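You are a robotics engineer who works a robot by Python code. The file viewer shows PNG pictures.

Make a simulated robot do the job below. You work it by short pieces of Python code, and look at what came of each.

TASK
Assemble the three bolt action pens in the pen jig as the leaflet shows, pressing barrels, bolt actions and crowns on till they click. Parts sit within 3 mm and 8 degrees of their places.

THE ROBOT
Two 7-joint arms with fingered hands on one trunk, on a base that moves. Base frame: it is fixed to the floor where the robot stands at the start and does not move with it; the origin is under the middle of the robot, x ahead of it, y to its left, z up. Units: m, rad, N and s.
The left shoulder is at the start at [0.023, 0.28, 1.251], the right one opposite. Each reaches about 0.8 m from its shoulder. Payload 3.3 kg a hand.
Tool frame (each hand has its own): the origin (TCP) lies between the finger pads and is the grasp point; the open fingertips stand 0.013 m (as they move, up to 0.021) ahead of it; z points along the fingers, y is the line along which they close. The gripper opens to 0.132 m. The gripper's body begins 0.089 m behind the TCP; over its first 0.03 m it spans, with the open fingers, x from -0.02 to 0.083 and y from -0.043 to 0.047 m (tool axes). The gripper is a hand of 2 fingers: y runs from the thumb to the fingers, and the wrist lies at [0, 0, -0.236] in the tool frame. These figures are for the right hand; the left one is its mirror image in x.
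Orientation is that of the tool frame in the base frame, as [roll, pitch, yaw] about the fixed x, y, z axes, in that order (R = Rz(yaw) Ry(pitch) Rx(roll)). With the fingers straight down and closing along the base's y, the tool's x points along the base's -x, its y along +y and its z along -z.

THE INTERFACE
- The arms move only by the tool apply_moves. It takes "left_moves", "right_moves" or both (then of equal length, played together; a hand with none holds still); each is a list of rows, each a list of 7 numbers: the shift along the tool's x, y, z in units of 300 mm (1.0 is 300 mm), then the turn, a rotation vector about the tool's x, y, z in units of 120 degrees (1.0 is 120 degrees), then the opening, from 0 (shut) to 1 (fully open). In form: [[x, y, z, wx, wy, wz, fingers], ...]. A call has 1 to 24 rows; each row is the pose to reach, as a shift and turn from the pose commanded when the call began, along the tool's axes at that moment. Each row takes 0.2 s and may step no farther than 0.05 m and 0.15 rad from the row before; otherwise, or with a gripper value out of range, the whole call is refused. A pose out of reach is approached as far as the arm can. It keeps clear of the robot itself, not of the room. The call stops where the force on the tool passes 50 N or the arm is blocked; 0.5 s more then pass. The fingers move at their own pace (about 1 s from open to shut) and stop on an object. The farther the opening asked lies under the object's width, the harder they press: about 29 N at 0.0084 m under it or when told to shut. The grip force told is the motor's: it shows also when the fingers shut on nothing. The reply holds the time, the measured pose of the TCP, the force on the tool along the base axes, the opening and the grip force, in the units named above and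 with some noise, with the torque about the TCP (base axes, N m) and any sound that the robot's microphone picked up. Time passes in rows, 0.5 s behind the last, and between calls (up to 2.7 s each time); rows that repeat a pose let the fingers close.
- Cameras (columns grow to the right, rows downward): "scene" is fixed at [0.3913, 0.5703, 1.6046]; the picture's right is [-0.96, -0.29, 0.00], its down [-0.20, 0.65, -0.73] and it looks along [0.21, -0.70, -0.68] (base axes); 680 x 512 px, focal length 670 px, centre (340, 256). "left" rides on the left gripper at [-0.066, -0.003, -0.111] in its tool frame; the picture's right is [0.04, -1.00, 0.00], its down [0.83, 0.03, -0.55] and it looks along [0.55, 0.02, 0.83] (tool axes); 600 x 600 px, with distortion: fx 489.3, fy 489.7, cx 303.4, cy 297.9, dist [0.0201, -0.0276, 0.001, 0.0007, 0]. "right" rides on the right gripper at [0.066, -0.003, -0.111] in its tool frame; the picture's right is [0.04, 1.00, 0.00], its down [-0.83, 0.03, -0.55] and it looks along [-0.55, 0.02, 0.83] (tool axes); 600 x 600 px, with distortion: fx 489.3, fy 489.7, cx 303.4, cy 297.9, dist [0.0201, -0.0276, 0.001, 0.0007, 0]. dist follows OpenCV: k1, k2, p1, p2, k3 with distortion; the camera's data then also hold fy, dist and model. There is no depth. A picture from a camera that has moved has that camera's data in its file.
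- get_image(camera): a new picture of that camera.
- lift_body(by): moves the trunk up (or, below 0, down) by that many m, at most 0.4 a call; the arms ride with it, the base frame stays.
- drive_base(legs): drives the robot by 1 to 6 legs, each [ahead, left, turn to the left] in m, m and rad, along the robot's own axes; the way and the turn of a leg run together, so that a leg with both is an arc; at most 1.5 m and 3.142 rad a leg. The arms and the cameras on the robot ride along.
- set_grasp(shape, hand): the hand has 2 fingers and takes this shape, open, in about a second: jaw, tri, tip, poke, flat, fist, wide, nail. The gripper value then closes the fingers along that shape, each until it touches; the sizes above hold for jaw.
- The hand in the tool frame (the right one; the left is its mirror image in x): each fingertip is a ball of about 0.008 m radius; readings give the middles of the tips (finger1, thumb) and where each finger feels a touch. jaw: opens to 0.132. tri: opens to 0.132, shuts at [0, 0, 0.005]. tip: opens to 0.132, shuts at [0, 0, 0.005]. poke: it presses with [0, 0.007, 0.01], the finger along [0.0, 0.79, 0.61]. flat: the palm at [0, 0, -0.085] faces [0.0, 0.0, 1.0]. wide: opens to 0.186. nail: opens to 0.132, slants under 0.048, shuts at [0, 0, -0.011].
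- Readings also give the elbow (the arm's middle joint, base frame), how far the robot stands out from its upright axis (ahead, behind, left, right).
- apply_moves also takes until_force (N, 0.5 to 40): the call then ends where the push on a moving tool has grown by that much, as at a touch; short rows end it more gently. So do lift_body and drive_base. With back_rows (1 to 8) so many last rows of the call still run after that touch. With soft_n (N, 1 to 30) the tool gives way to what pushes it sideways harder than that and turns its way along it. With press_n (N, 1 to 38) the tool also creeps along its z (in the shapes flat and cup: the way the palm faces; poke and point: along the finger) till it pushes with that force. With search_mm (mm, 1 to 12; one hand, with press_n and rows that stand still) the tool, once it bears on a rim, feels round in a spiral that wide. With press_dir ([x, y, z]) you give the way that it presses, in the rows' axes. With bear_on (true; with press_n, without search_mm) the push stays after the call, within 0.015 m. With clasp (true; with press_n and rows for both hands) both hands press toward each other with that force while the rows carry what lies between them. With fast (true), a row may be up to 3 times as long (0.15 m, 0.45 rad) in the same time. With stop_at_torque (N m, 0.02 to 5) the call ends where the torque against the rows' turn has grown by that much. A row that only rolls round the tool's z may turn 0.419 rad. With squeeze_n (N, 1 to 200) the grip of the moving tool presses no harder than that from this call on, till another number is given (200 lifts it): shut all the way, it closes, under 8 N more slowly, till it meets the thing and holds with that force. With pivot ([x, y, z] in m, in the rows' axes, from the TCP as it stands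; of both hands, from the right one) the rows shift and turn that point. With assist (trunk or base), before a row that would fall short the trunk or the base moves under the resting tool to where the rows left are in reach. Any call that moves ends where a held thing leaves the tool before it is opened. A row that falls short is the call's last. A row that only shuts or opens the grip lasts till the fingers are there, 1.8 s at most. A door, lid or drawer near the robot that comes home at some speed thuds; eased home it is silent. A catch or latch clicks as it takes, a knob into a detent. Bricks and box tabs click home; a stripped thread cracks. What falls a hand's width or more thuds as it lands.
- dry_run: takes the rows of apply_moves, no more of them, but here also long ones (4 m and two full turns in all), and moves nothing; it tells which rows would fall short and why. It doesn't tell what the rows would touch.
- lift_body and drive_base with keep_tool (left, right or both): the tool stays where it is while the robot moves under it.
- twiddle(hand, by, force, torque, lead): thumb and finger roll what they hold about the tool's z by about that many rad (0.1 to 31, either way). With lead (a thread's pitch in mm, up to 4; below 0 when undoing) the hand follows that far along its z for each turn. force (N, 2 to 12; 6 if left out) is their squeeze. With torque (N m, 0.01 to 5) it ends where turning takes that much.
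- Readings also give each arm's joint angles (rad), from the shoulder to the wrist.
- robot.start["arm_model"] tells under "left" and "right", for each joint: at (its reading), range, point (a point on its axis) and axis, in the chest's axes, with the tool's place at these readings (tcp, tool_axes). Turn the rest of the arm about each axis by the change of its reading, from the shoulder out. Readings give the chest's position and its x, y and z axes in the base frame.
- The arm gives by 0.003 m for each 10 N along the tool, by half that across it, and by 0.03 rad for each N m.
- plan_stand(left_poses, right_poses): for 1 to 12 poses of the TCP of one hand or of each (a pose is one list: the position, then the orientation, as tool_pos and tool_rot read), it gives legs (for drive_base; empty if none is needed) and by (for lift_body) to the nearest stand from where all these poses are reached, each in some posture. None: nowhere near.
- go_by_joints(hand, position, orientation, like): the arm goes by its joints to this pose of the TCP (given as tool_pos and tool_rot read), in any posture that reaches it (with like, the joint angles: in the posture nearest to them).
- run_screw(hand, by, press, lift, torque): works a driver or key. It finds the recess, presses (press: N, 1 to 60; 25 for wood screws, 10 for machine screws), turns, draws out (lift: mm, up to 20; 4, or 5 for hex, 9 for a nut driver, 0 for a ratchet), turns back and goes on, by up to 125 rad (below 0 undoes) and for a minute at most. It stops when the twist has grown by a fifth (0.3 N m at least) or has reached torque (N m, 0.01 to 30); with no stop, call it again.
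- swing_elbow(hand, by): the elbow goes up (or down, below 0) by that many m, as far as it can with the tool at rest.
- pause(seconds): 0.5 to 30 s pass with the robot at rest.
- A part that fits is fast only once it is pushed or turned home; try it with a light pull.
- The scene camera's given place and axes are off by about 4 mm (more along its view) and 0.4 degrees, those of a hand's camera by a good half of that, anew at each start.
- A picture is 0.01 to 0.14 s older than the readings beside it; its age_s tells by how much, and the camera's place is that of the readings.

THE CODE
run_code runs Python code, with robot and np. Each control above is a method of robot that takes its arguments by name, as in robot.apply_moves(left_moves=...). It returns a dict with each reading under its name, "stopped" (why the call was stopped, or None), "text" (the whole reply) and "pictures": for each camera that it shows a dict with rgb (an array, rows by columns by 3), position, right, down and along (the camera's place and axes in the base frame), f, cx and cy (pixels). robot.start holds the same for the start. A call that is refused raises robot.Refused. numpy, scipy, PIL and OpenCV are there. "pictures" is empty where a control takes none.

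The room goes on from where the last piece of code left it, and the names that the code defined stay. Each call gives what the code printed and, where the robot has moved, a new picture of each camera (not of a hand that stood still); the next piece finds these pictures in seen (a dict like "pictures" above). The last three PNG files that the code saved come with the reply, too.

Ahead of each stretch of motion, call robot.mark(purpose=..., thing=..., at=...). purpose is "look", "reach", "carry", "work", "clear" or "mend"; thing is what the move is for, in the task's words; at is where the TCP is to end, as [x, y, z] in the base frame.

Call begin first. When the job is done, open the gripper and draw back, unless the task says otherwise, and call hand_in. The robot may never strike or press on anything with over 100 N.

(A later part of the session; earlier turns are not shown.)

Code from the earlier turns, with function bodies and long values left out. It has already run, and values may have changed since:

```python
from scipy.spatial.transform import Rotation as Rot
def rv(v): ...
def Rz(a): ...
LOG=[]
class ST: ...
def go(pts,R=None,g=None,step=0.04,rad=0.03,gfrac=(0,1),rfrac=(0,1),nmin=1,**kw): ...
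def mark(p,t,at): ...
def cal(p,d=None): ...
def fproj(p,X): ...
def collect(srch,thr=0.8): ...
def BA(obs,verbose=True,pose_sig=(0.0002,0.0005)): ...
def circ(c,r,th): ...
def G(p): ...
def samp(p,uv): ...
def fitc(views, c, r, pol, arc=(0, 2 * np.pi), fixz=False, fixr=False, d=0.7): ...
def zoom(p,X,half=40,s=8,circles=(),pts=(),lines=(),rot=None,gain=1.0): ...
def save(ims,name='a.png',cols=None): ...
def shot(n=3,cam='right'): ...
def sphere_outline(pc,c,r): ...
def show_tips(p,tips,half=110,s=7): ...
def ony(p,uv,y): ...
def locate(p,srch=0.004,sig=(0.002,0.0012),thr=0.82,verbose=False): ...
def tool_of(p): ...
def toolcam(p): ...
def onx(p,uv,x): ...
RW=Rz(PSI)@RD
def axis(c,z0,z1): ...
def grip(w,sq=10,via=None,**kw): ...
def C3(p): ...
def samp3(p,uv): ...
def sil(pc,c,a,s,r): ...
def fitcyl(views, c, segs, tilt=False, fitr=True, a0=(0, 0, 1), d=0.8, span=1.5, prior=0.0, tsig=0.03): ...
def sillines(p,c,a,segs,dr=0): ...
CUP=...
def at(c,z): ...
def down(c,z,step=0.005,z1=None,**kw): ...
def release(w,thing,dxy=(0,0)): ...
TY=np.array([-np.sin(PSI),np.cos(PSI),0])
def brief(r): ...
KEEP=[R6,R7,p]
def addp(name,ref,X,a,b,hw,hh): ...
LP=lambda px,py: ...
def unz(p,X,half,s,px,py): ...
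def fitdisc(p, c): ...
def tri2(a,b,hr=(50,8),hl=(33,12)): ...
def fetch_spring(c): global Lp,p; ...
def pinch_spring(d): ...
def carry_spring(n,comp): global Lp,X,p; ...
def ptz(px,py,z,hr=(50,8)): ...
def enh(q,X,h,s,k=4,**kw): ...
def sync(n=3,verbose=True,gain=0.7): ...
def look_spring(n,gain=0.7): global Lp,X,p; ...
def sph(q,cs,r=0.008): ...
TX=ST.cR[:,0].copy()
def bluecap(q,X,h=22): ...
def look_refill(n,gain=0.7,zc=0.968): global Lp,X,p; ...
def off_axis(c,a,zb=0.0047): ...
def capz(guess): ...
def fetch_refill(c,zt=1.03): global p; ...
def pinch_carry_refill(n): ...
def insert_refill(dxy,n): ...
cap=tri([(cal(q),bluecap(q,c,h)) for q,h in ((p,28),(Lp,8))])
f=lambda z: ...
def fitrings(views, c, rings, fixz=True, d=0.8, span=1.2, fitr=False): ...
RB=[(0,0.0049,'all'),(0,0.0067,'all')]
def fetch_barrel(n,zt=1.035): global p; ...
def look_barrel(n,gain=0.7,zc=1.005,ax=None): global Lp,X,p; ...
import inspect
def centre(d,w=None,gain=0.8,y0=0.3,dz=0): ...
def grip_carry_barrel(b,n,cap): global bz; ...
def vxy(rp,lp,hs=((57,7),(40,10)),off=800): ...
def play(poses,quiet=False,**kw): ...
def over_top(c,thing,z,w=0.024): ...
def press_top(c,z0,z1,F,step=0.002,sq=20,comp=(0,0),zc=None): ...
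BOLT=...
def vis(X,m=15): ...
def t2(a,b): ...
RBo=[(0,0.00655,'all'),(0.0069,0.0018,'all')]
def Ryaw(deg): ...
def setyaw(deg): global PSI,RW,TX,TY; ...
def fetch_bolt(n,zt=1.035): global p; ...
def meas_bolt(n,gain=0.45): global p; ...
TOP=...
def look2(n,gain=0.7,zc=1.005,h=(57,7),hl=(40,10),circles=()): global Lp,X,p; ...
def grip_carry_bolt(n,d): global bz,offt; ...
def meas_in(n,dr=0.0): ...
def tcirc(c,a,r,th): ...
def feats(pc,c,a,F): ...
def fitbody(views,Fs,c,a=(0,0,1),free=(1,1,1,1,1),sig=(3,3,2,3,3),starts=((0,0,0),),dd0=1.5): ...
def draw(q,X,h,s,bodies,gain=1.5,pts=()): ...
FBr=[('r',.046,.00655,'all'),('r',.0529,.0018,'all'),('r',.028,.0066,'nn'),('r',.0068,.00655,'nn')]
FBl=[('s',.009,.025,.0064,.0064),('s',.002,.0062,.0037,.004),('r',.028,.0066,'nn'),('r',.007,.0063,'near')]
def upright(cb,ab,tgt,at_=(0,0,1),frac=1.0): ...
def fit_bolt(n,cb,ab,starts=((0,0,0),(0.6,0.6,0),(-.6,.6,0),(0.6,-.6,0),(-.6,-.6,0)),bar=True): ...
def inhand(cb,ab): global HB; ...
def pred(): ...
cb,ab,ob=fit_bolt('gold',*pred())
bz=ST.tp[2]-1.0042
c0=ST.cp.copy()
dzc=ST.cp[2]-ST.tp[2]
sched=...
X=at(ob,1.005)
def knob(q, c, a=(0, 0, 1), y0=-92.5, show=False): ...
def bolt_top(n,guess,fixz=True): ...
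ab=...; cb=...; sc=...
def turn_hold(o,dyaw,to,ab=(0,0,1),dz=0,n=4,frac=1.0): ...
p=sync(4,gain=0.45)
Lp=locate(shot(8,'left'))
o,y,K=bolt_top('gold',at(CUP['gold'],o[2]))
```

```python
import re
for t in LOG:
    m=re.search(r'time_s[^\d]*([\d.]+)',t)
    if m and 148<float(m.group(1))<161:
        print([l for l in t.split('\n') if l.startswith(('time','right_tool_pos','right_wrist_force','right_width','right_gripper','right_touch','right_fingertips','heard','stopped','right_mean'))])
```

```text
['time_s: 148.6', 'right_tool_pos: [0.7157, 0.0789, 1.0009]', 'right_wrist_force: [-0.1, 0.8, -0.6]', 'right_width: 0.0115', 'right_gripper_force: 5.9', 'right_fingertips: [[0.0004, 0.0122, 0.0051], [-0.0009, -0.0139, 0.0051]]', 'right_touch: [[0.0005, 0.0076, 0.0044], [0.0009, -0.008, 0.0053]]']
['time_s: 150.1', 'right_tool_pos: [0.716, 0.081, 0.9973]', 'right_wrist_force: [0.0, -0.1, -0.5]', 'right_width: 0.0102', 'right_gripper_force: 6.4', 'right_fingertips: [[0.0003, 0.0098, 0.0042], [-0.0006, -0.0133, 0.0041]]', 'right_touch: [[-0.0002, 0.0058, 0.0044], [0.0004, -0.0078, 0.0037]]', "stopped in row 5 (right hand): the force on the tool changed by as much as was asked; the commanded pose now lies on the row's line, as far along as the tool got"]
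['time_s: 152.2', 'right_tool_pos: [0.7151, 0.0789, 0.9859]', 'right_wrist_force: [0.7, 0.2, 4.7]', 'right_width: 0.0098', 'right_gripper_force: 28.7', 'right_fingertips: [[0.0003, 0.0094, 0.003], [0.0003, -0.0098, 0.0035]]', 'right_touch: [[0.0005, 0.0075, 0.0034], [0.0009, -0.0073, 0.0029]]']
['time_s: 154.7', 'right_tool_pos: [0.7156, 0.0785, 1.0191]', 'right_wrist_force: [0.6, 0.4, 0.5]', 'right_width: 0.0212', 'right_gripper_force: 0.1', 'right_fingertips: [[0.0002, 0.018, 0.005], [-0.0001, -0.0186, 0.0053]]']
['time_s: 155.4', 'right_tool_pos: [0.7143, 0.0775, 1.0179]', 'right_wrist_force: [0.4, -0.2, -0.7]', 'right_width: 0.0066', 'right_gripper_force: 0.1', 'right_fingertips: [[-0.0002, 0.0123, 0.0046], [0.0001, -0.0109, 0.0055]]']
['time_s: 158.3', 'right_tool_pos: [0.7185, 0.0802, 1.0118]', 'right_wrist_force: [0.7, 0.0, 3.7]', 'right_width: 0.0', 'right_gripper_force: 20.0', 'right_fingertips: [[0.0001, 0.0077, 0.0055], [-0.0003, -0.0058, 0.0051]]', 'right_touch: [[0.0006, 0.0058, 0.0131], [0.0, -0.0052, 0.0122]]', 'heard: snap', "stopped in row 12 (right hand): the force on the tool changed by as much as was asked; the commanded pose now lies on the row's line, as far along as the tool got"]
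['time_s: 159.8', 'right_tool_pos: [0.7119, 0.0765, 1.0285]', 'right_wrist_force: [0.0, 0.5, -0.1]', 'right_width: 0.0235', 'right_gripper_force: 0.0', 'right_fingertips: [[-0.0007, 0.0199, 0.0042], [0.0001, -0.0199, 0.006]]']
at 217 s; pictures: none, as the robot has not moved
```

```python
def over_top(c,thing,z,w=0.024,R=None):
    R=ST.cR if R is None else R
    mark('reach',thing,at(c,z)); z0=ST.cp[2]; c0=ST.cp.copy(); g=w/0.132
    Rm=ST.cR@rv(0.5*Rot.from_matrix(ST.cR.T@R).as_rotvec())
    return play([(c0,ST.cR,g),(at(c0,z0+0.002),ST.cR,g),(at((c0[:2]+c[:2])/2,(z0+z)/2),Rm,g),(at(c,z),R,g),(at(c,z),R,0.0)],squeeze_n=20)
def seam():
    f=np.array(ST.r['right_fingertips']); return f.mean(0)
setyaw(-70)
h=(o[:2]+CUP['gold'][:2])/2-0.0004*TY[:2]
over_top(h,'gold bolt action',1.0645,R=RW)
look2('gold',gain=0.6,zc=1.045,hl=(25,16)); print(seam())
```

```text
t 219.9 pos [0.7159 0.0784 1.0625] F [0.4, -0.6, 0.7] T [-0.04, 0.0, -0.04] w 0.0 gf 20.4 stop None fingertips: [[0.0011, 0.0056, 0.0052], [-0.0005, -0.006, 0.0041]]
 true tcp [0.7169 0.0801 1.0639] vs cmd mm [ 1.49 -0.5  -0.56] rot err [-0.   4.7  0.4] nf 12
[ 0.0003 -0.0002  0.0046]
at 220 s; pictures: scene, right, a.png
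```

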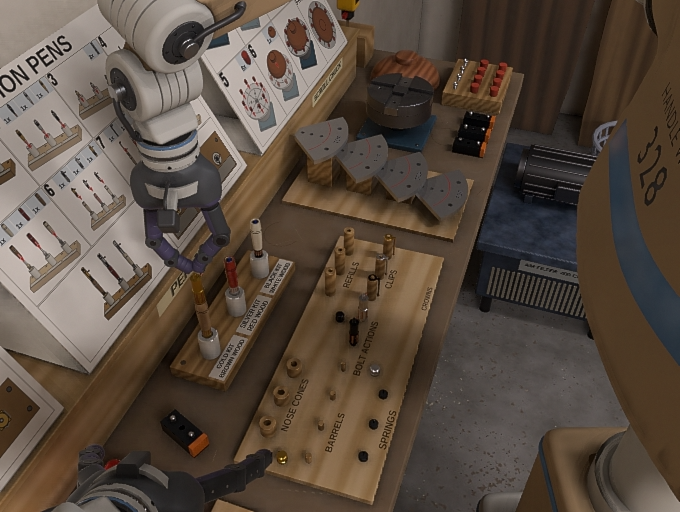

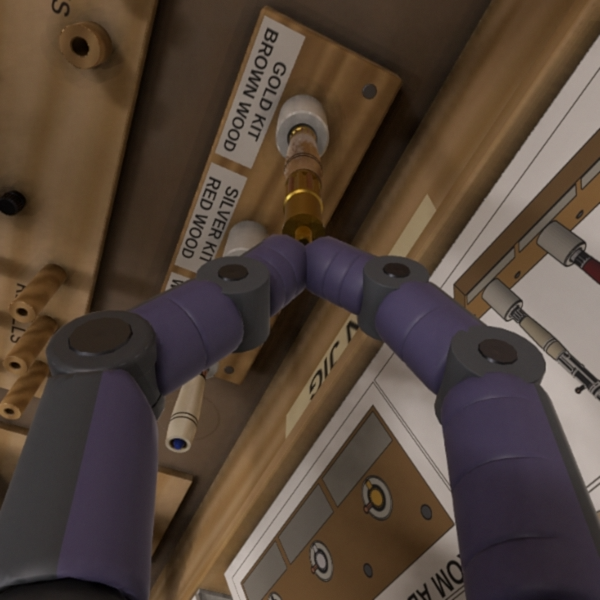

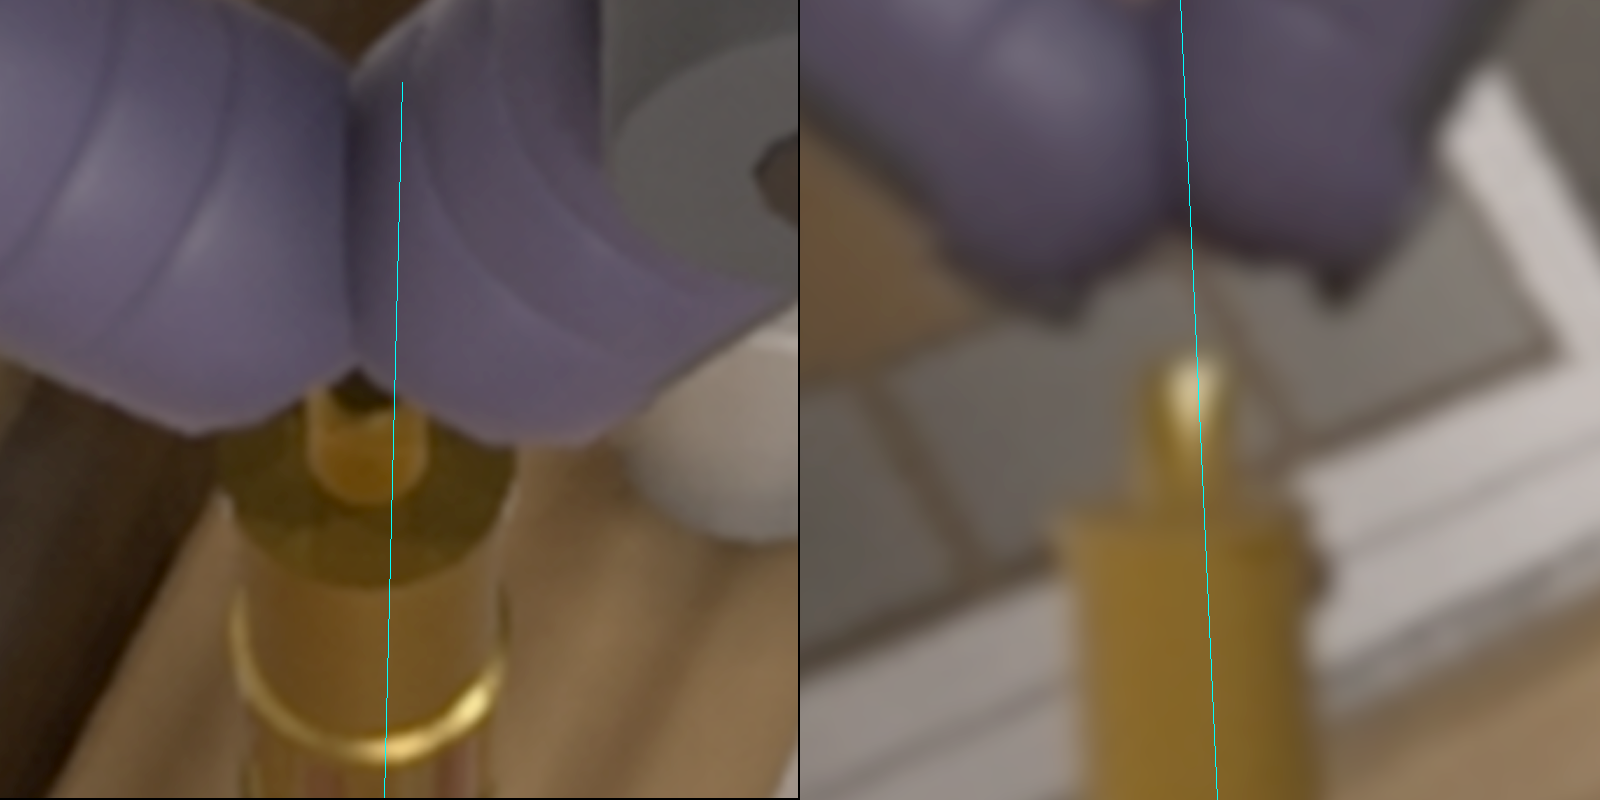

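```python
def press_bolt(n,ztop,F=26):
    o=fitrings([p],at(CUP[n],ztop),[(0,0.00655,'near'),(0,0.0025,'near')],span=1.0)[0]
    s=seam(); sm=ST.tp+ST.cR@np.array([0,0.5*s[1]+0.0003,0]); d=(o-sm); print('top',o,'off axis',((o-CUP[n])[:2]*1e3).round(2),'vs seam TX,TY',d@TX*1e3,d@TY*1e3)
    if np.linalg.norm(d[:2])>0.003: return
    h=ST.cp[:2]+0.8*d[:2]; zc=ztop+0.0069+0.0123+(ST.cp[2]-ST.tp[2])
    mark('work',n+' bolt action',at(h,zc-0.002))
    r=press_top(h,zc+0.002,zc-0.021,F,step=0.0026,comp=(-0.0027,-0.0012),zc=zc)
    look2(n,gain=0,zc=1.025,hl=(40,10))
press_bolt('gold',1.0397)
```

```text
top [0.7166 0.0807 1.0397] off axis [1.   0.53] vs seam TX,TY 0.6939096080209707 -0.26161761789614074
t 222.4 pos [0.7159 0.0784 1.0565] F [-0.7, 0.3, 5.9] T [0.0, 0.05, 0.01] w 0.0 gf 5.1 stop stopped in row 10 (right hand): the force on the tool changed by as much as was asked; the commanded pose now lies on the row's line, as far along as the tool got fingertips: [[-0.0002, 0.0027, 0.0045], [-0.0003, -0.0039, 0.0038]] | heard: snap
 true tcp [0.7158 0.0806 1.0565] vs cmd mm [ 2.57  1.09 -0.52] rot err [ 4.1  0.8 -1.9] nf 8
at 222 s; pictures: scene, right, a.png
```

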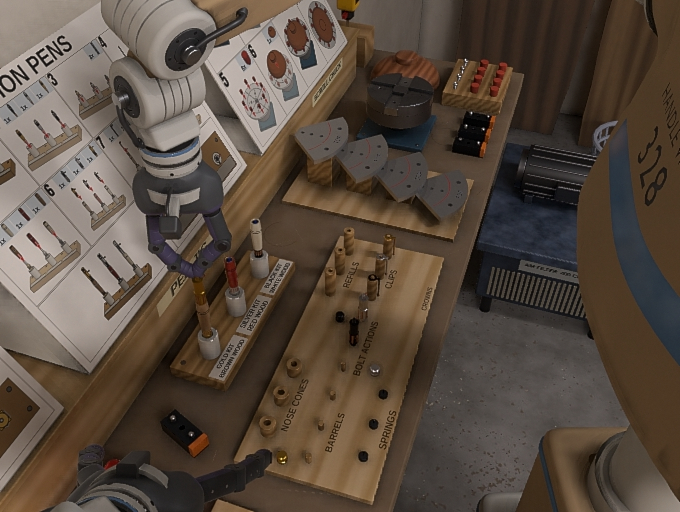

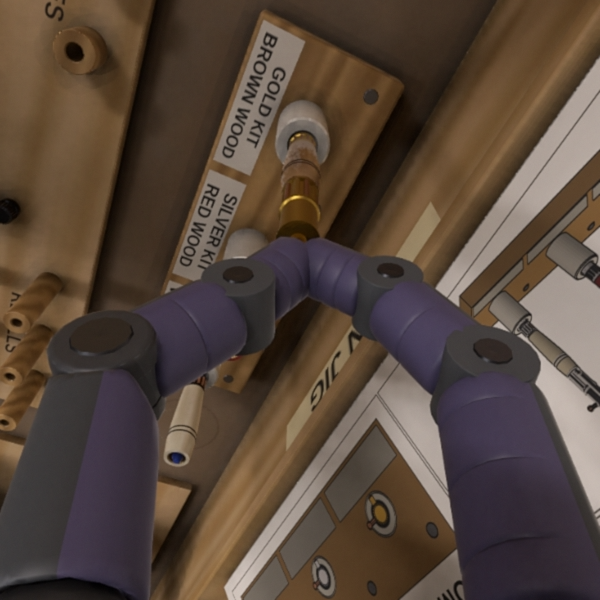

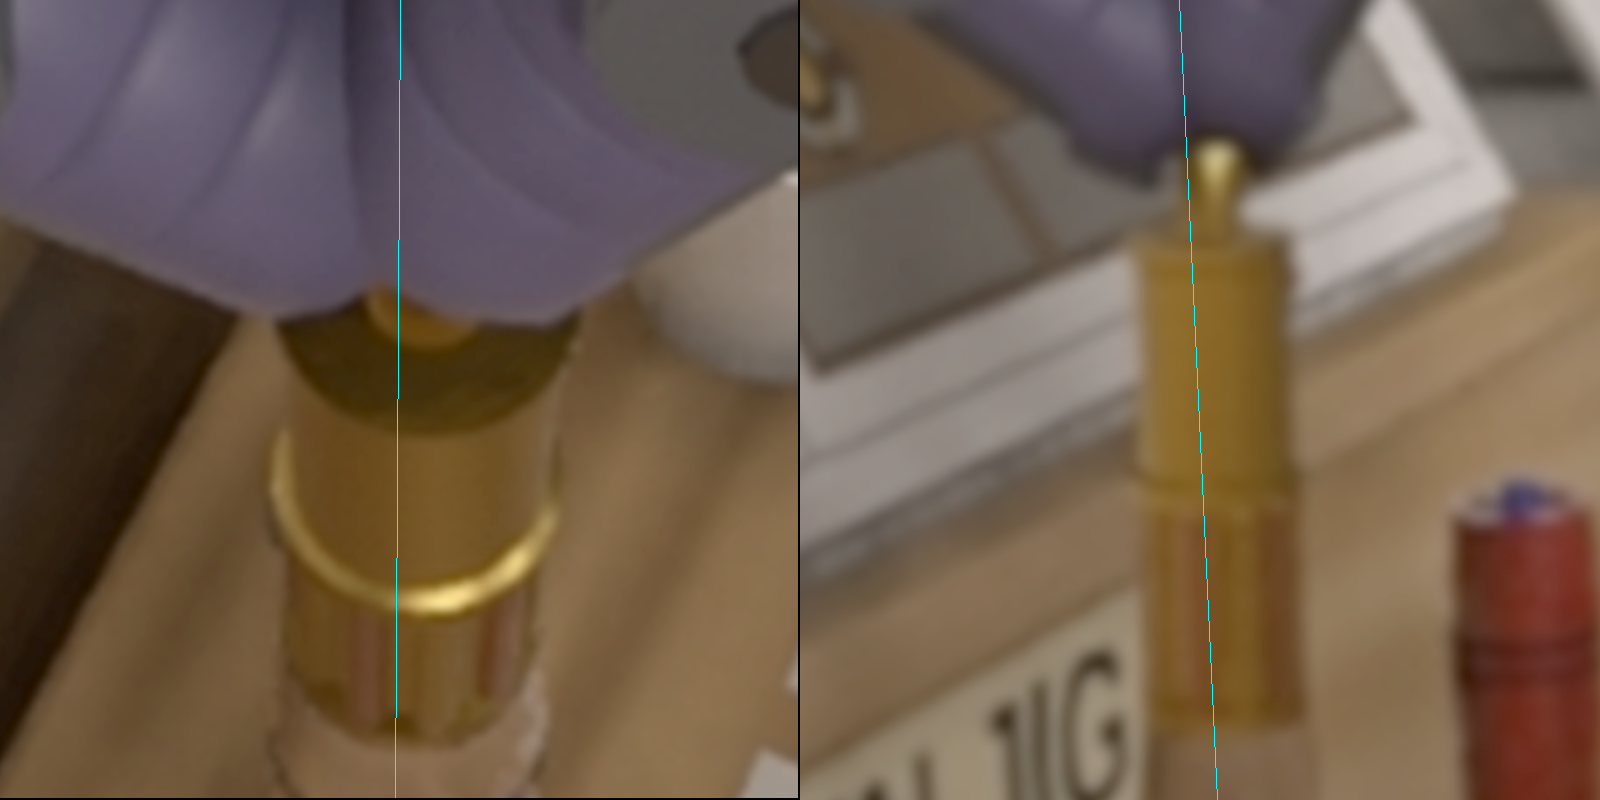

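```python
def fetch_bolt(n,zt=1.078):
    global p
    setyaw(-63)
    c=BOLT[n]; mark('reach',n+' bolt action',at(c,0.935))
    h=c-0.0004*TY
    go([at(ST.cp,zt),at(h,1.01),at(h,0.960)],g=0.024/0.132,R=RW,rad=0.025,nmin=10,rfrac=(0.1,0.9))
    p=sync(3); KEEP.append(p)
    o=fitrings([p],c,RBo,span=0.6); print(o); c=o[0]; h=c-0.0004*TY; BOLT[n]=c
    go([at(h,0.95),at(h,0.935)],nmin=4)
    c,d=meas_bolt(n); print('knob',knob(p,c)[0]); KEEP.append(p)
    return c,d
src=inspect.getsource(knob).replace('0.0021*489','0.0023*489'); exec(src)
c,d=fetch_bolt('silver')
```

```text
t 225.6 pos [ 0.5428 -0.0381  0.9546] F [-0.2, 0.0, 0.0] T [0.02, -0.01, 0.04] w 0.0258 gf 0.0 stop None fingertips: [[-0.0003, 0.0203, 0.0051], [0.0002, -0.021, 0.0042]]
 true tcp [ 0.5431 -0.0371  0.9557] vs cmd mm [ 4.24  4.64 -4.3 ] rot err [ 2.8  7.  -1.3] nf 5
(array([ 0.5394, -0.0419,  0.9365]), [0.00655, 0.0018], np.float64(8.09005728390823))
t 226.7 pos [ 0.537  -0.0441  0.9346] F [-0.6, 0.3, 1.0] T [-0.01, 0.0, -0.01] w 0.0258 gf 0.1 stop None fingertips: [[-0.0003, 0.0203, 0.0051], [0.0002, -0.021, 0.0042]]
 true tcp [ 0.5374 -0.0422  0.9354] vs cmd mm [-1.73 -0.19  0.39] rot err [ 2.7  6.8 -1. ] nf 5
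(array([ 0.5394, -0.042 ,  0.9365]), [0.00655, 0.0018], np.float64(7.846329951720239)) in tool [-0.6555  1.9173  5.3915]
knob -90.75
at 227 s; pictures: scene, right, b.png
```

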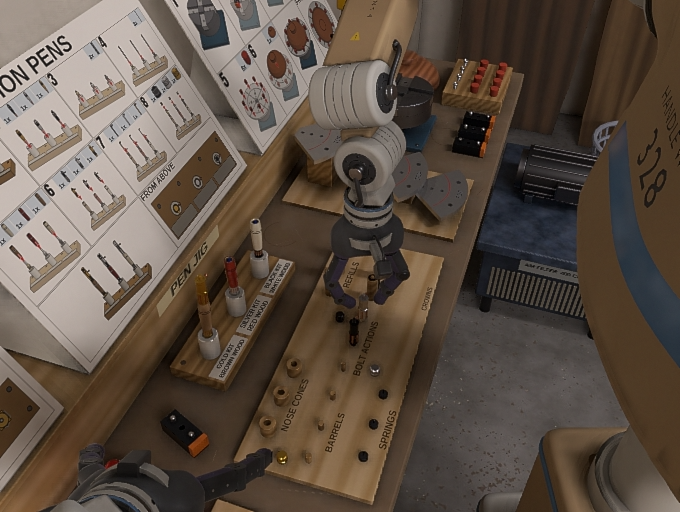

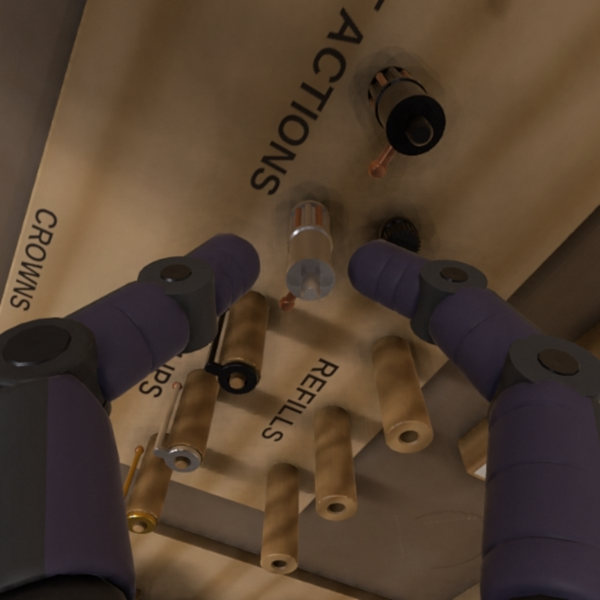

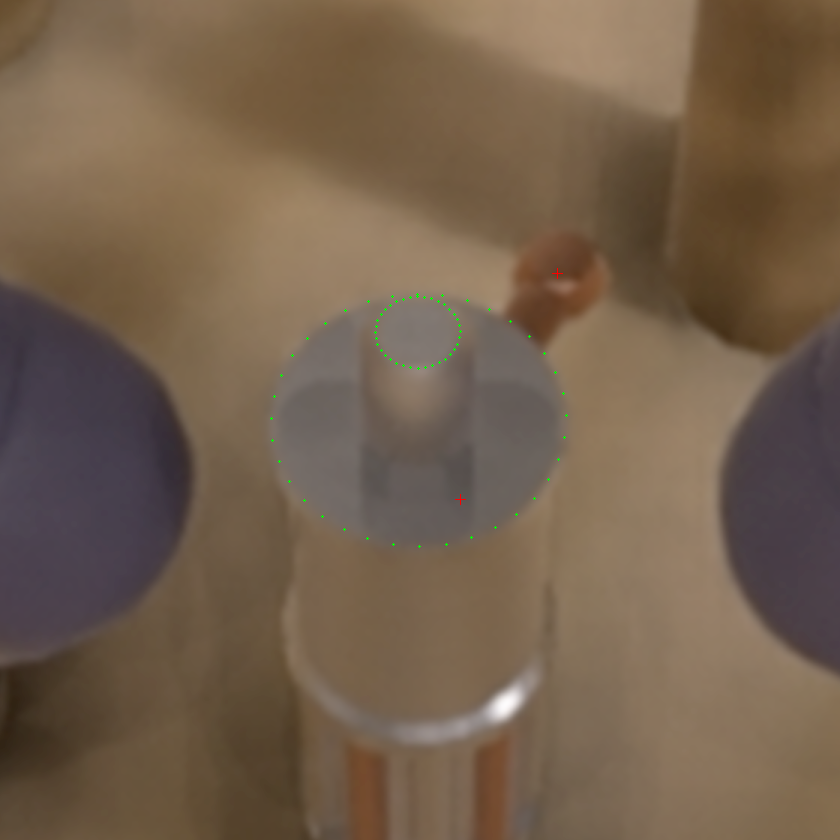

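```python
def grip_carry_bolt(n,d,hov=0.013):
    global bz,offt,HB,cb,ab,ob
    c=ST.cp+0.7e-3*((d[1]-0.4)*TY+d[0]*TX)*(1 if np.hypot(d[0],d[1]-0.4)>0.7 else 0)
    r=play([(c,ST.cR,0.0215/0.132),(c,ST.cR,0.0)],squeeze_n=6)
    t=r.get('right_touch',[])
    if len(t)==2 and abs(np.mean([q[0] for q in t]))<0.0015:
        q=sync(3,gain=0); o=fitrings([q],BOLT[n],RBo,span=0.6); offt=ST.cR.T@(o[0]-ST.tp); y=knob(q,o[0])[0]; print('in tool',offt*1e3,'knob',y)
        bz=ST.tp[2]-0.8905; HB=(offt+[0,0,0.046],np.array([0,0,-1.]))
        setyaw(-63+np.clip(-92.55-y,-10,5)); c=TOP[n]-RW@offt
        mark('carry',n+' bolt action',at(c,0.9935+bz))
        go([at(ST.cp,1.035),at(c+[-0.04,0,0],1.072),at(c,1.068),at(c,0.9995+bz+hov)],R=RW,rad=0.035,step=0.035,nmin=13,rfrac=(0.3,0.8))
        hover_bolt(n)
    else: print('not carried')
def hover_bolt(n,gain=0.7):
    global p,Lp,cb,ab,ob,cap
    p=sync(4,gain=gain); Lp=locate(shot(8,'left'))
    cb,ab=pred(); cb,ab,sc=fitbody([p,Lp],[FBr[:2]+FBr[3:],FBl],cb,ab,starts=((0,0,0),(0.8,0.4,0),(-.8,-.4,0)),sig=(2,2,1,2,2)); inhand(cb,ab)
    ob=fitrings([p],TOP[n],[(0,0.0049,'near'),(0,0.0067,'near')],span=1.2)[0]
    d=(cb-ob)*1e3; y,K=knob(p,cb+0.046*ab,ab); print('bolt',cb,'axis',ab,'barrel',ob,'bolt-barrel',d.round(2),'TX,TY',(d@TX).round(2),(d@TY).round(2),'knob',y)
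    FB=[('r',0,.0049,'all'),('r',0,.0067,'near')]
    global X; X=at(ob,1.012)
    save([draw(p,X,50,8,[(cb,ab,FBr),(ob,(0,0,1),FB)]),draw(Lp,X,25,16,[(cb,ab,FBl),(ob,(0,0,1),FB[1:])])])
grip_carry_bolt('silver',d)
```

```text
t 227.9 pos [ 0.538  -0.0435  0.9332] F [-0.2, -0.1, -0.1] T [0.06, -0.02, 0.01] w 0.0111 gf 6.4 stop None fingertips: [[0.0, 0.0131, 0.0057], [-0.0002, -0.013, 0.0038]] | touch: [[0.0009, 0.0068, 0.0046], [0.0003, -0.0069, 0.0041]]
 true tcp [ 0.5387 -0.0423  0.9349] vs cmd mm [-0.81 -0.19 -0.31] rot err [ 1.3  7.2 -1.5] nf 5
in tool [-0.1753  0.7817 -1.6326] knob -89.5
t 231.6 pos [ 0.7107 -0.0002  1.0534] F [0.7, -0.7, -1.0] T [-0.02, 0.0, -0.01] w 0.0101 gf 5.6 stop None fingertips: [[-0.0004, 0.012, 0.0051], [-0.0002, -0.013, 0.0038]] | touch: [[0.0002, 0.0065, 0.0047], [0.0, -0.0068, 0.005]]
 true tcp [0.7109 0.0007 1.0545] vs cmd mm [-1.35 -2.18 -2.37] rot err [-0.1 -1.6  3.1] nf 9
bolt [0.7113 0.0011 1.0101] axis [ 0.0053 -0.0022  1.    ] barrel [0.7126 0.0018 0.9995] bolt-barrel [-1.32 -0.7  10.63] TX,TY -0.1 -1.49 knob -88.25
at 232 s; pictures: scene, right, a.png
```

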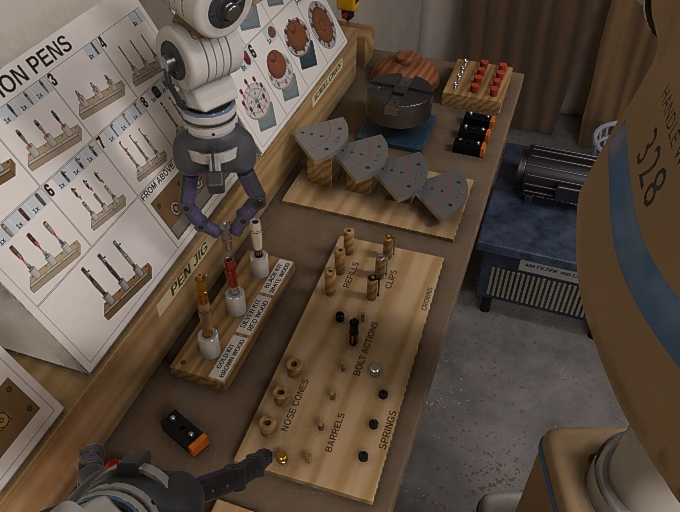

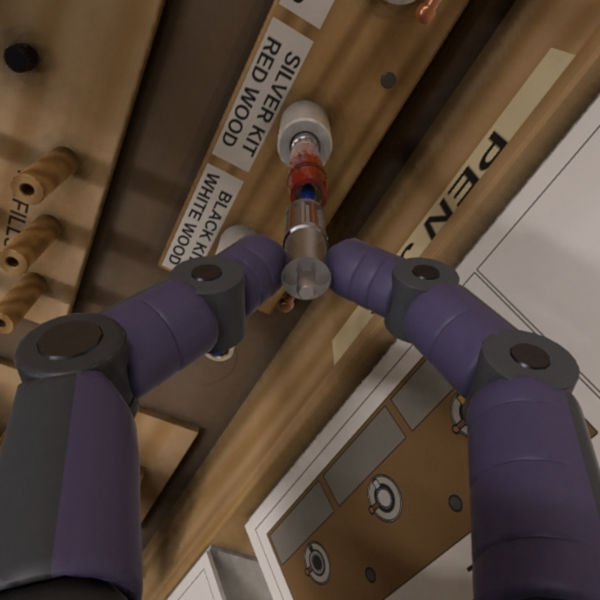

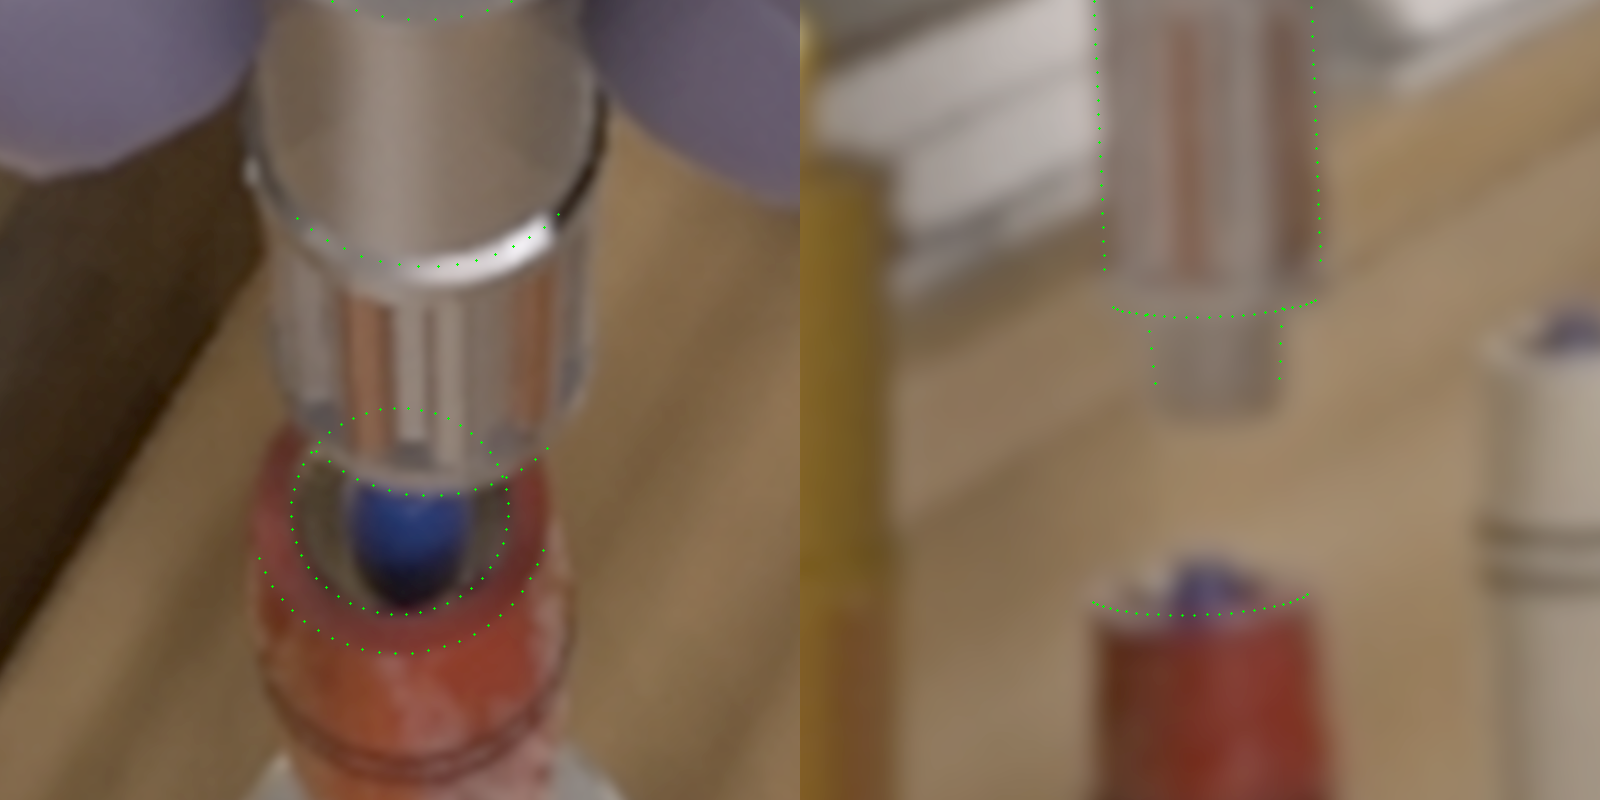

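```python
def insert_bolt(n,capoff,dyaw,aim=0.75,F=3.5):
    global bz,o,y,K,p,Lp
    u=1e-3*(capoff[0]*TX+capoff[1]*TY); Q=Rz(np.radians(dyaw)); arm=Q@(ST.tp-cb); R=Q@ST.cR
    Rh=Rz(np.radians(dyaw/2))@ST.cR; bz=arm[2]; ax=CUP[n]; poses=[]
    zs=[cb[2]-0.002,(cb[2]+1.0005)/2,1.003,1.0015,1.0003,0.9992,0.998,0.9968,0.9955,0.9943,0.993]
    for k,z in enumerate(zs):
        e=np.clip((1.0006-z)/0.0032,0,1); f=np.clip((0.9975-z)/0.0045,0,1)
        b=ob+u*aim*(1-e)+(ax-ob)*f*0.8
        poses.append((at(b,z)+arm,Rh if k==0 else R,0))
    mark('carry',n+' bolt action',poses[-1][0])
    r=play(poses,until_force=F)
    if r['stopped']: ST.cR=R
    p=sync(4,gain=0.45); Lp=locate(shot(8,'left')); print('bottom',ST.tp[2]-bz)
    c_,a_=pred(); o,y,K=bolt_top(n,c_+0.046*a_)
    save([zoom(p,o-[0,0,.015],70,6,pts=[K],circles=[(o,.00655)],gain=1.5),zoom(Lp,at(ax,1.012),35,12,lines=axis(ax,0.9365,1.07),gain=1.5)])
TOP['silver']=ob
insert_bolt('silver',(0,-0.45),-4.3)
```

```text
t 234.2 pos [ 0.711  -0.0011  1.0379] F [-0.7, -0.5, -0.1] T [0.0, 0.02, -0.04] w 0.01 gf 6.3 stop None fingertips: [[-0.0004, 0.012, 0.0051], [-0.0002, -0.013, 0.0038]] | touch: [[0.0009, 0.0072, 0.0041], [-0.0003, -0.0068, 0.0047]]
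 true tcp [0.7113 0.0003 1.0379] vs cmd mm [-0.43  0.14  0.54] rot err [0.9 0.7 0.7] nf 9
bottom 0.9935413822913237
top [0.7121 0.0006 1.0395] off axis mm [-0.05  0.35] knob yaw -92.75
at 234 s; pictures: scene, right, a.png
```

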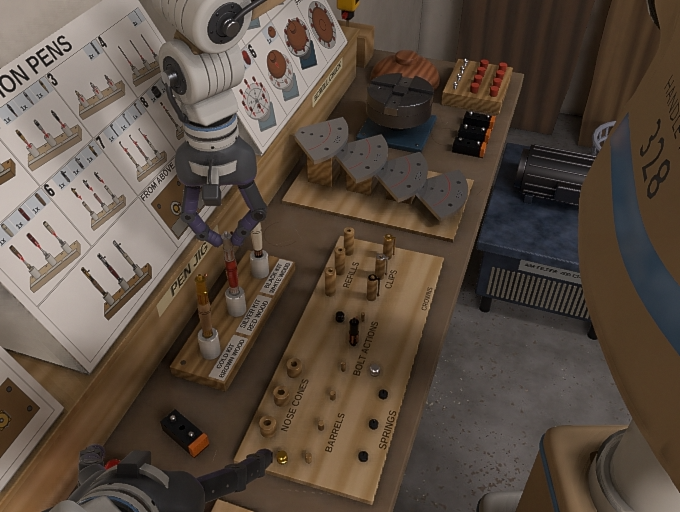

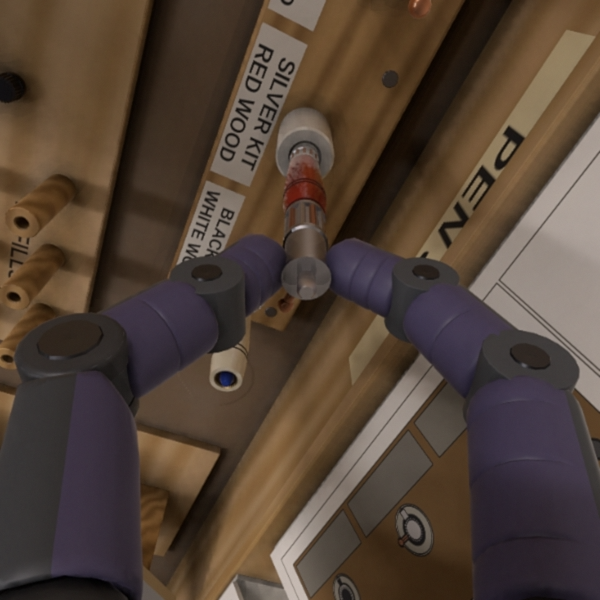

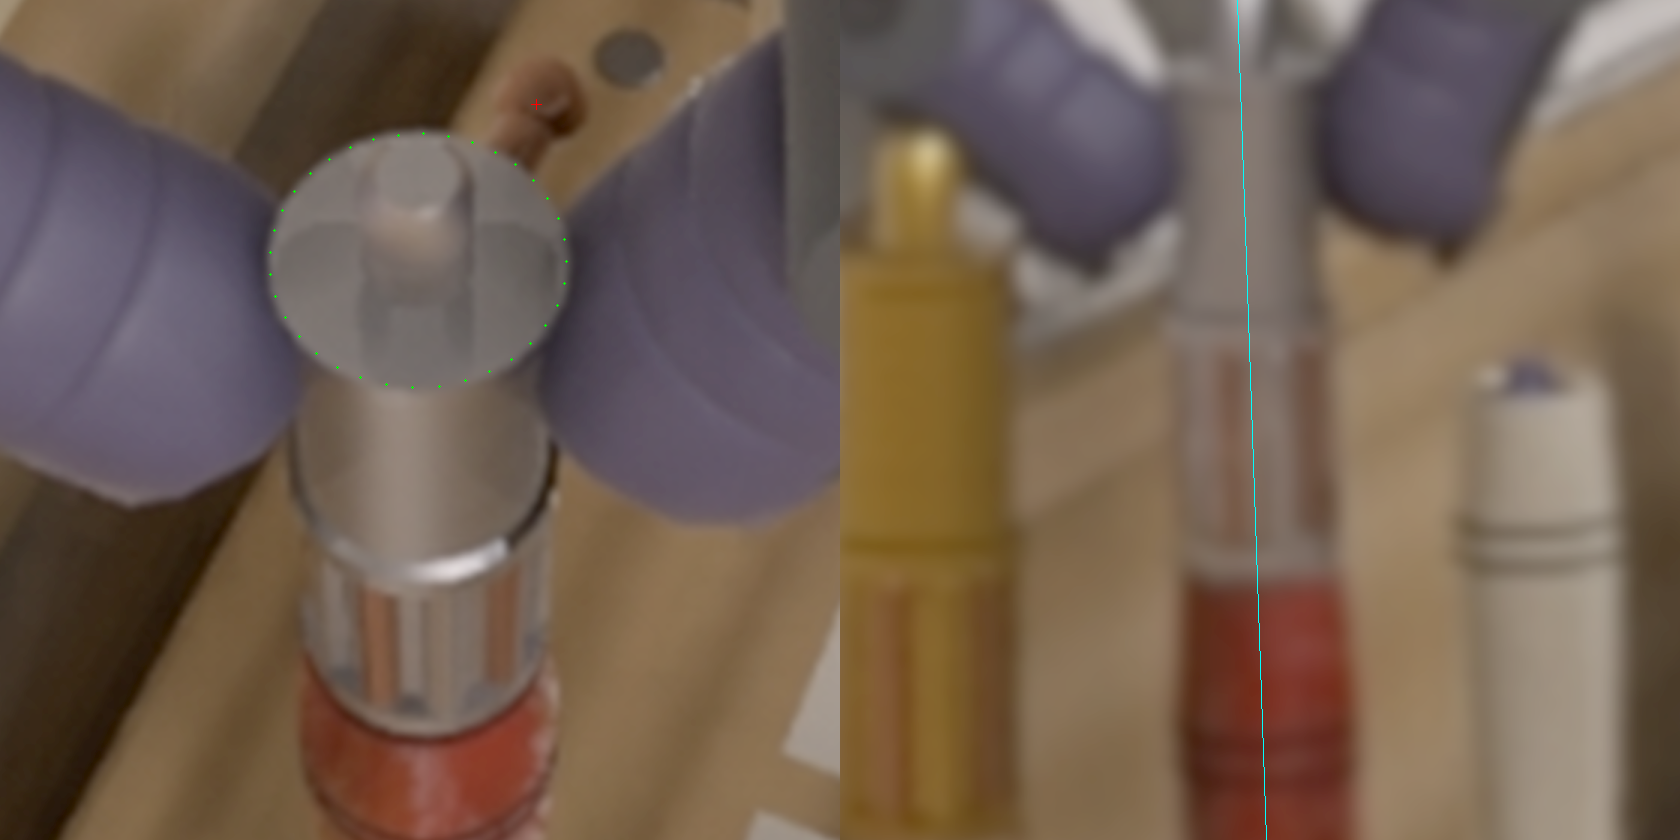

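```python
KEEP.append(p); qb=p
ob=fitrings([p],TOP['black'],RB,span=1.2)[0]; TOP['black']=ob; print(ob)
imb=zoom(qb,ob,25,16,circles=[(ob,.0049),(ob,.0067)],pts=[ob-[0,0,.001]],gain=1.4)
h=o[:2]-0.0004*TY[:2]
over_top(h,'silver bolt action',1.0645)
look2('silver',gain=0.6,zc=1.045,hl=(25,16)); print(seam())
press_bolt('silver',o[2])
save([imb],'b.png')
```

```text
[ 0.7088 -0.0798  0.9995]
t 237.5 pos [ 0.7104 -0.      1.0653] F [0.1, -0.6, -0.2] T [-0.01, -0.02, 0.03] w 0.0 gf 20.6 stop None fingertips: [[0.0, 0.005, 0.0054], [0.0001, -0.0063, 0.0038]]
 true tcp [0.711  0.001  1.0648] vs cmd mm [-0.7   0.5   0.32] rot err [2.2 0.4 1. ] nf 10
[ 0.0001 -0.0006  0.0046]
top [0.714  0.004  1.0395] off axis [1.87 3.69] vs seam TX,TY 1.5355429781210101 3.968970389717614
at 237 s; pictures: scene, right, a.png, b.png
```

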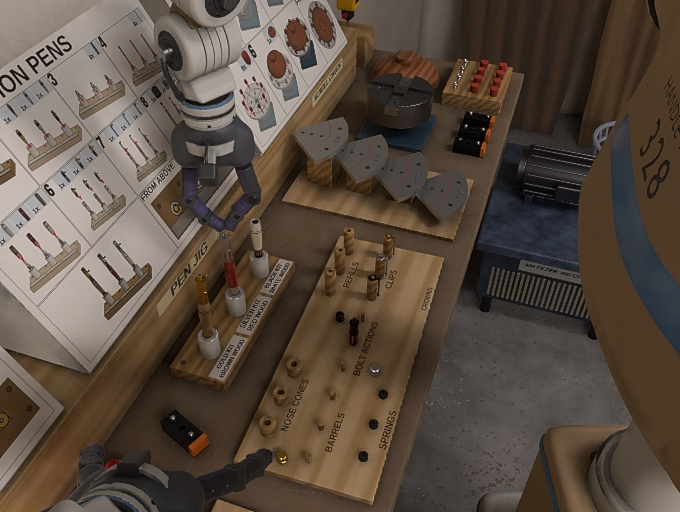

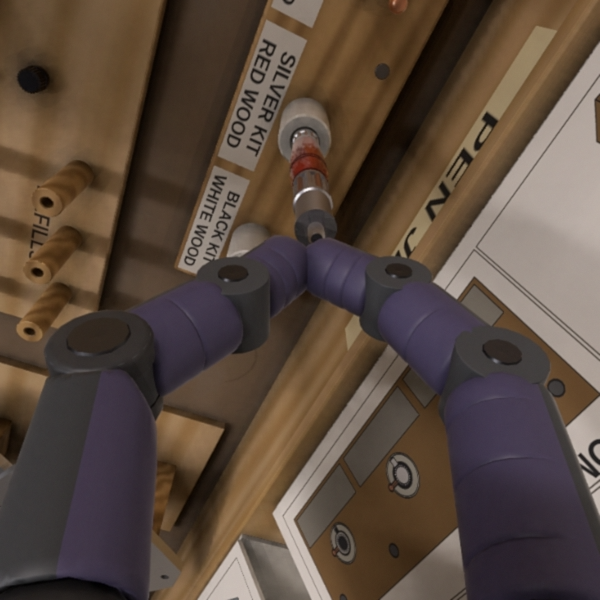

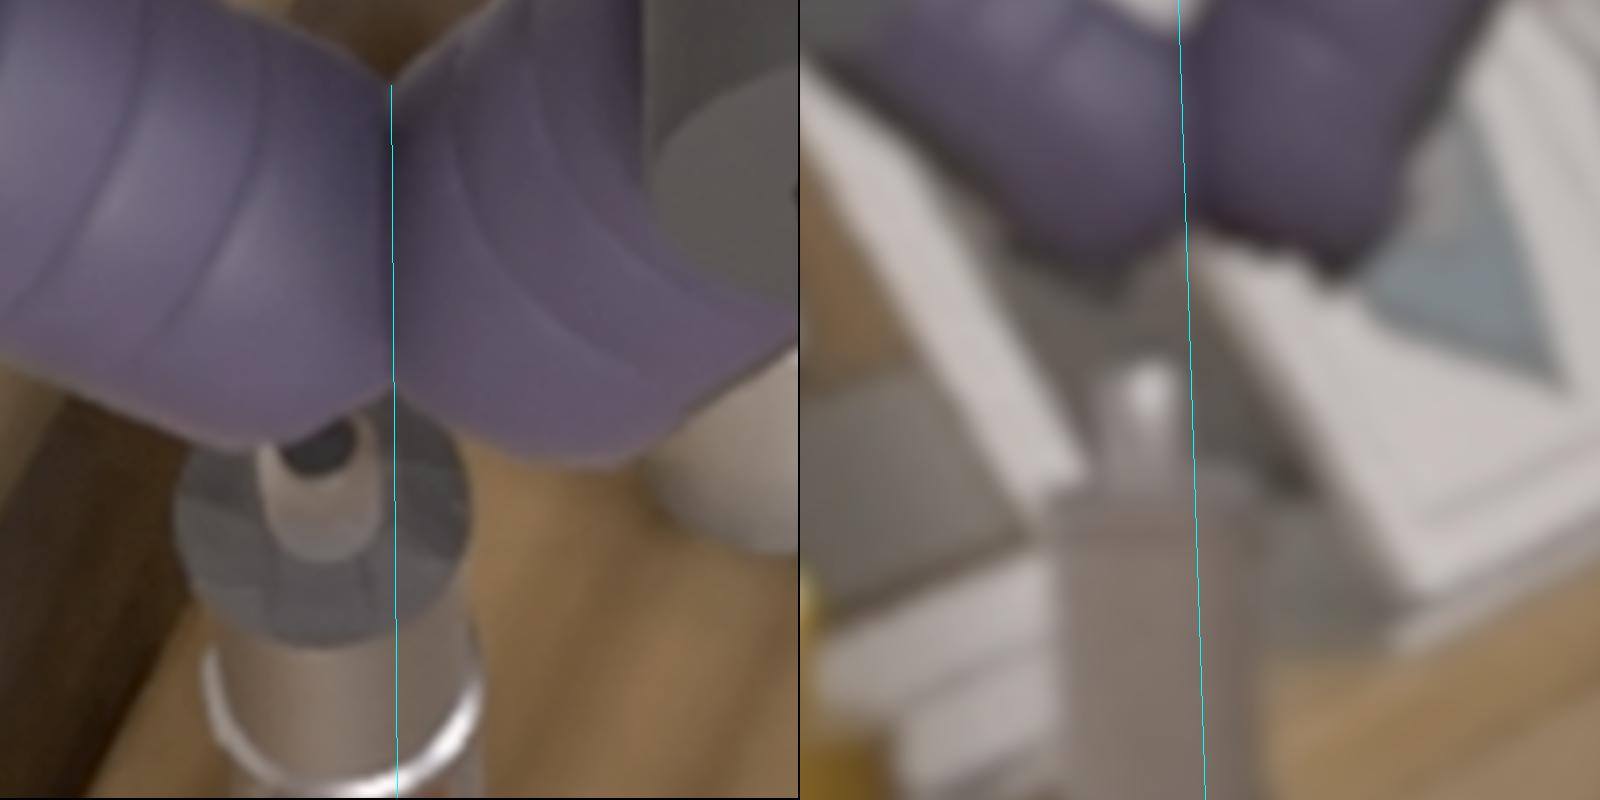

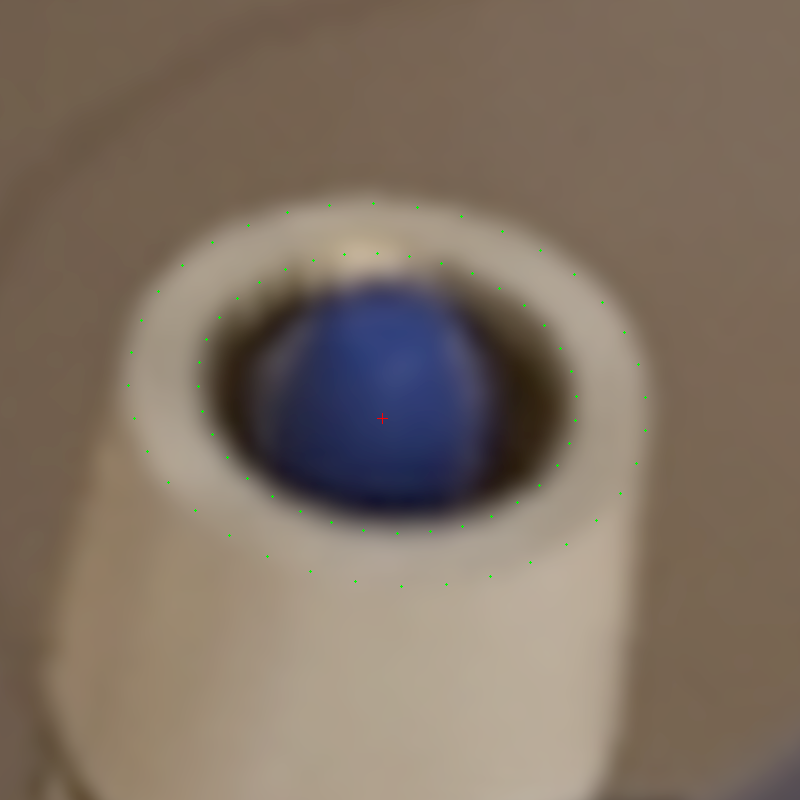

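```python
def press_pin(n,thing,o,zc_true,F=26,travel=0.021,step=0.0026,back=0.7,comp=(-0.0027,-0.0012),lim=0.006):
    s=seam(); sm=ST.tp+ST.cR@np.array([0,0.5*s[1]+0.0003,0]); d=(o-sm); print('top',o,'off axis',((o-CUP[n])[:2]*1e3).round(2),'vs seam TX,TY',d@TX*1e3,d@TY*1e3)
    if np.linalg.norm(d[:2])>lim: return
    h=ST.cp[:2]+0.85*d[:2]; zc=zc_true+(ST.cp[2]-ST.tp[2]); u=(CUP[n]-o)[:2]*back
    mark('work',thing,at(CUP[n],zc-0.002))
    zs=[zc+0.003]*(1 if np.linalg.norm(d[:2])>0.002 else 0)+list(np.arange(zc+0.0015,zc-travel,-step))
    poses=[(at(h+u*np.clip((zc-z)/0.007,0,1)+np.array(comp)*np.clip((zc-z)/travel,0,1),z),ST.cR,0.0) for z in zs]
    r=play(poses,until_force=F,squeeze_n=20)
    look2(n,gain=1.0,zc=1.025,hl=(40,10)); ST.cp[2]-=0.0015
    return r
o=fitrings([p],np.array([0.714,0.004,1.0395]),[(0,0.00655,'near'),(0,0.0025,'near')],span=0.6)[0]
r=press_pin('silver','silver bolt action',o,1.0395+0.0192)
```

```text
top [0.714  0.004  1.0395] off axis [1.86 3.66] vs seam TX,TY 1.5097908456101239 3.9511714956333797
t 240.0 pos [ 0.7113 -0.0012  1.0488] F [0.0, -1.0, 22.6] T [0.03, 0.08, 0.0] w 0.0 gf 12.3 stop None fingertips: [[0.0005, 0.0025, 0.0022], [0.0005, -0.0071, 0.004]] | touch: [[0.0014, -0.0018, 0.007], -] | heard: snap
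 true tcp [ 0.7114 -0.      1.0495] vs cmd mm [ 1.37  0.3  10.24] rot err [ 5.9 -0.3 -0.3] nf 9
at 240 s; pictures: scene, right, a.png
```

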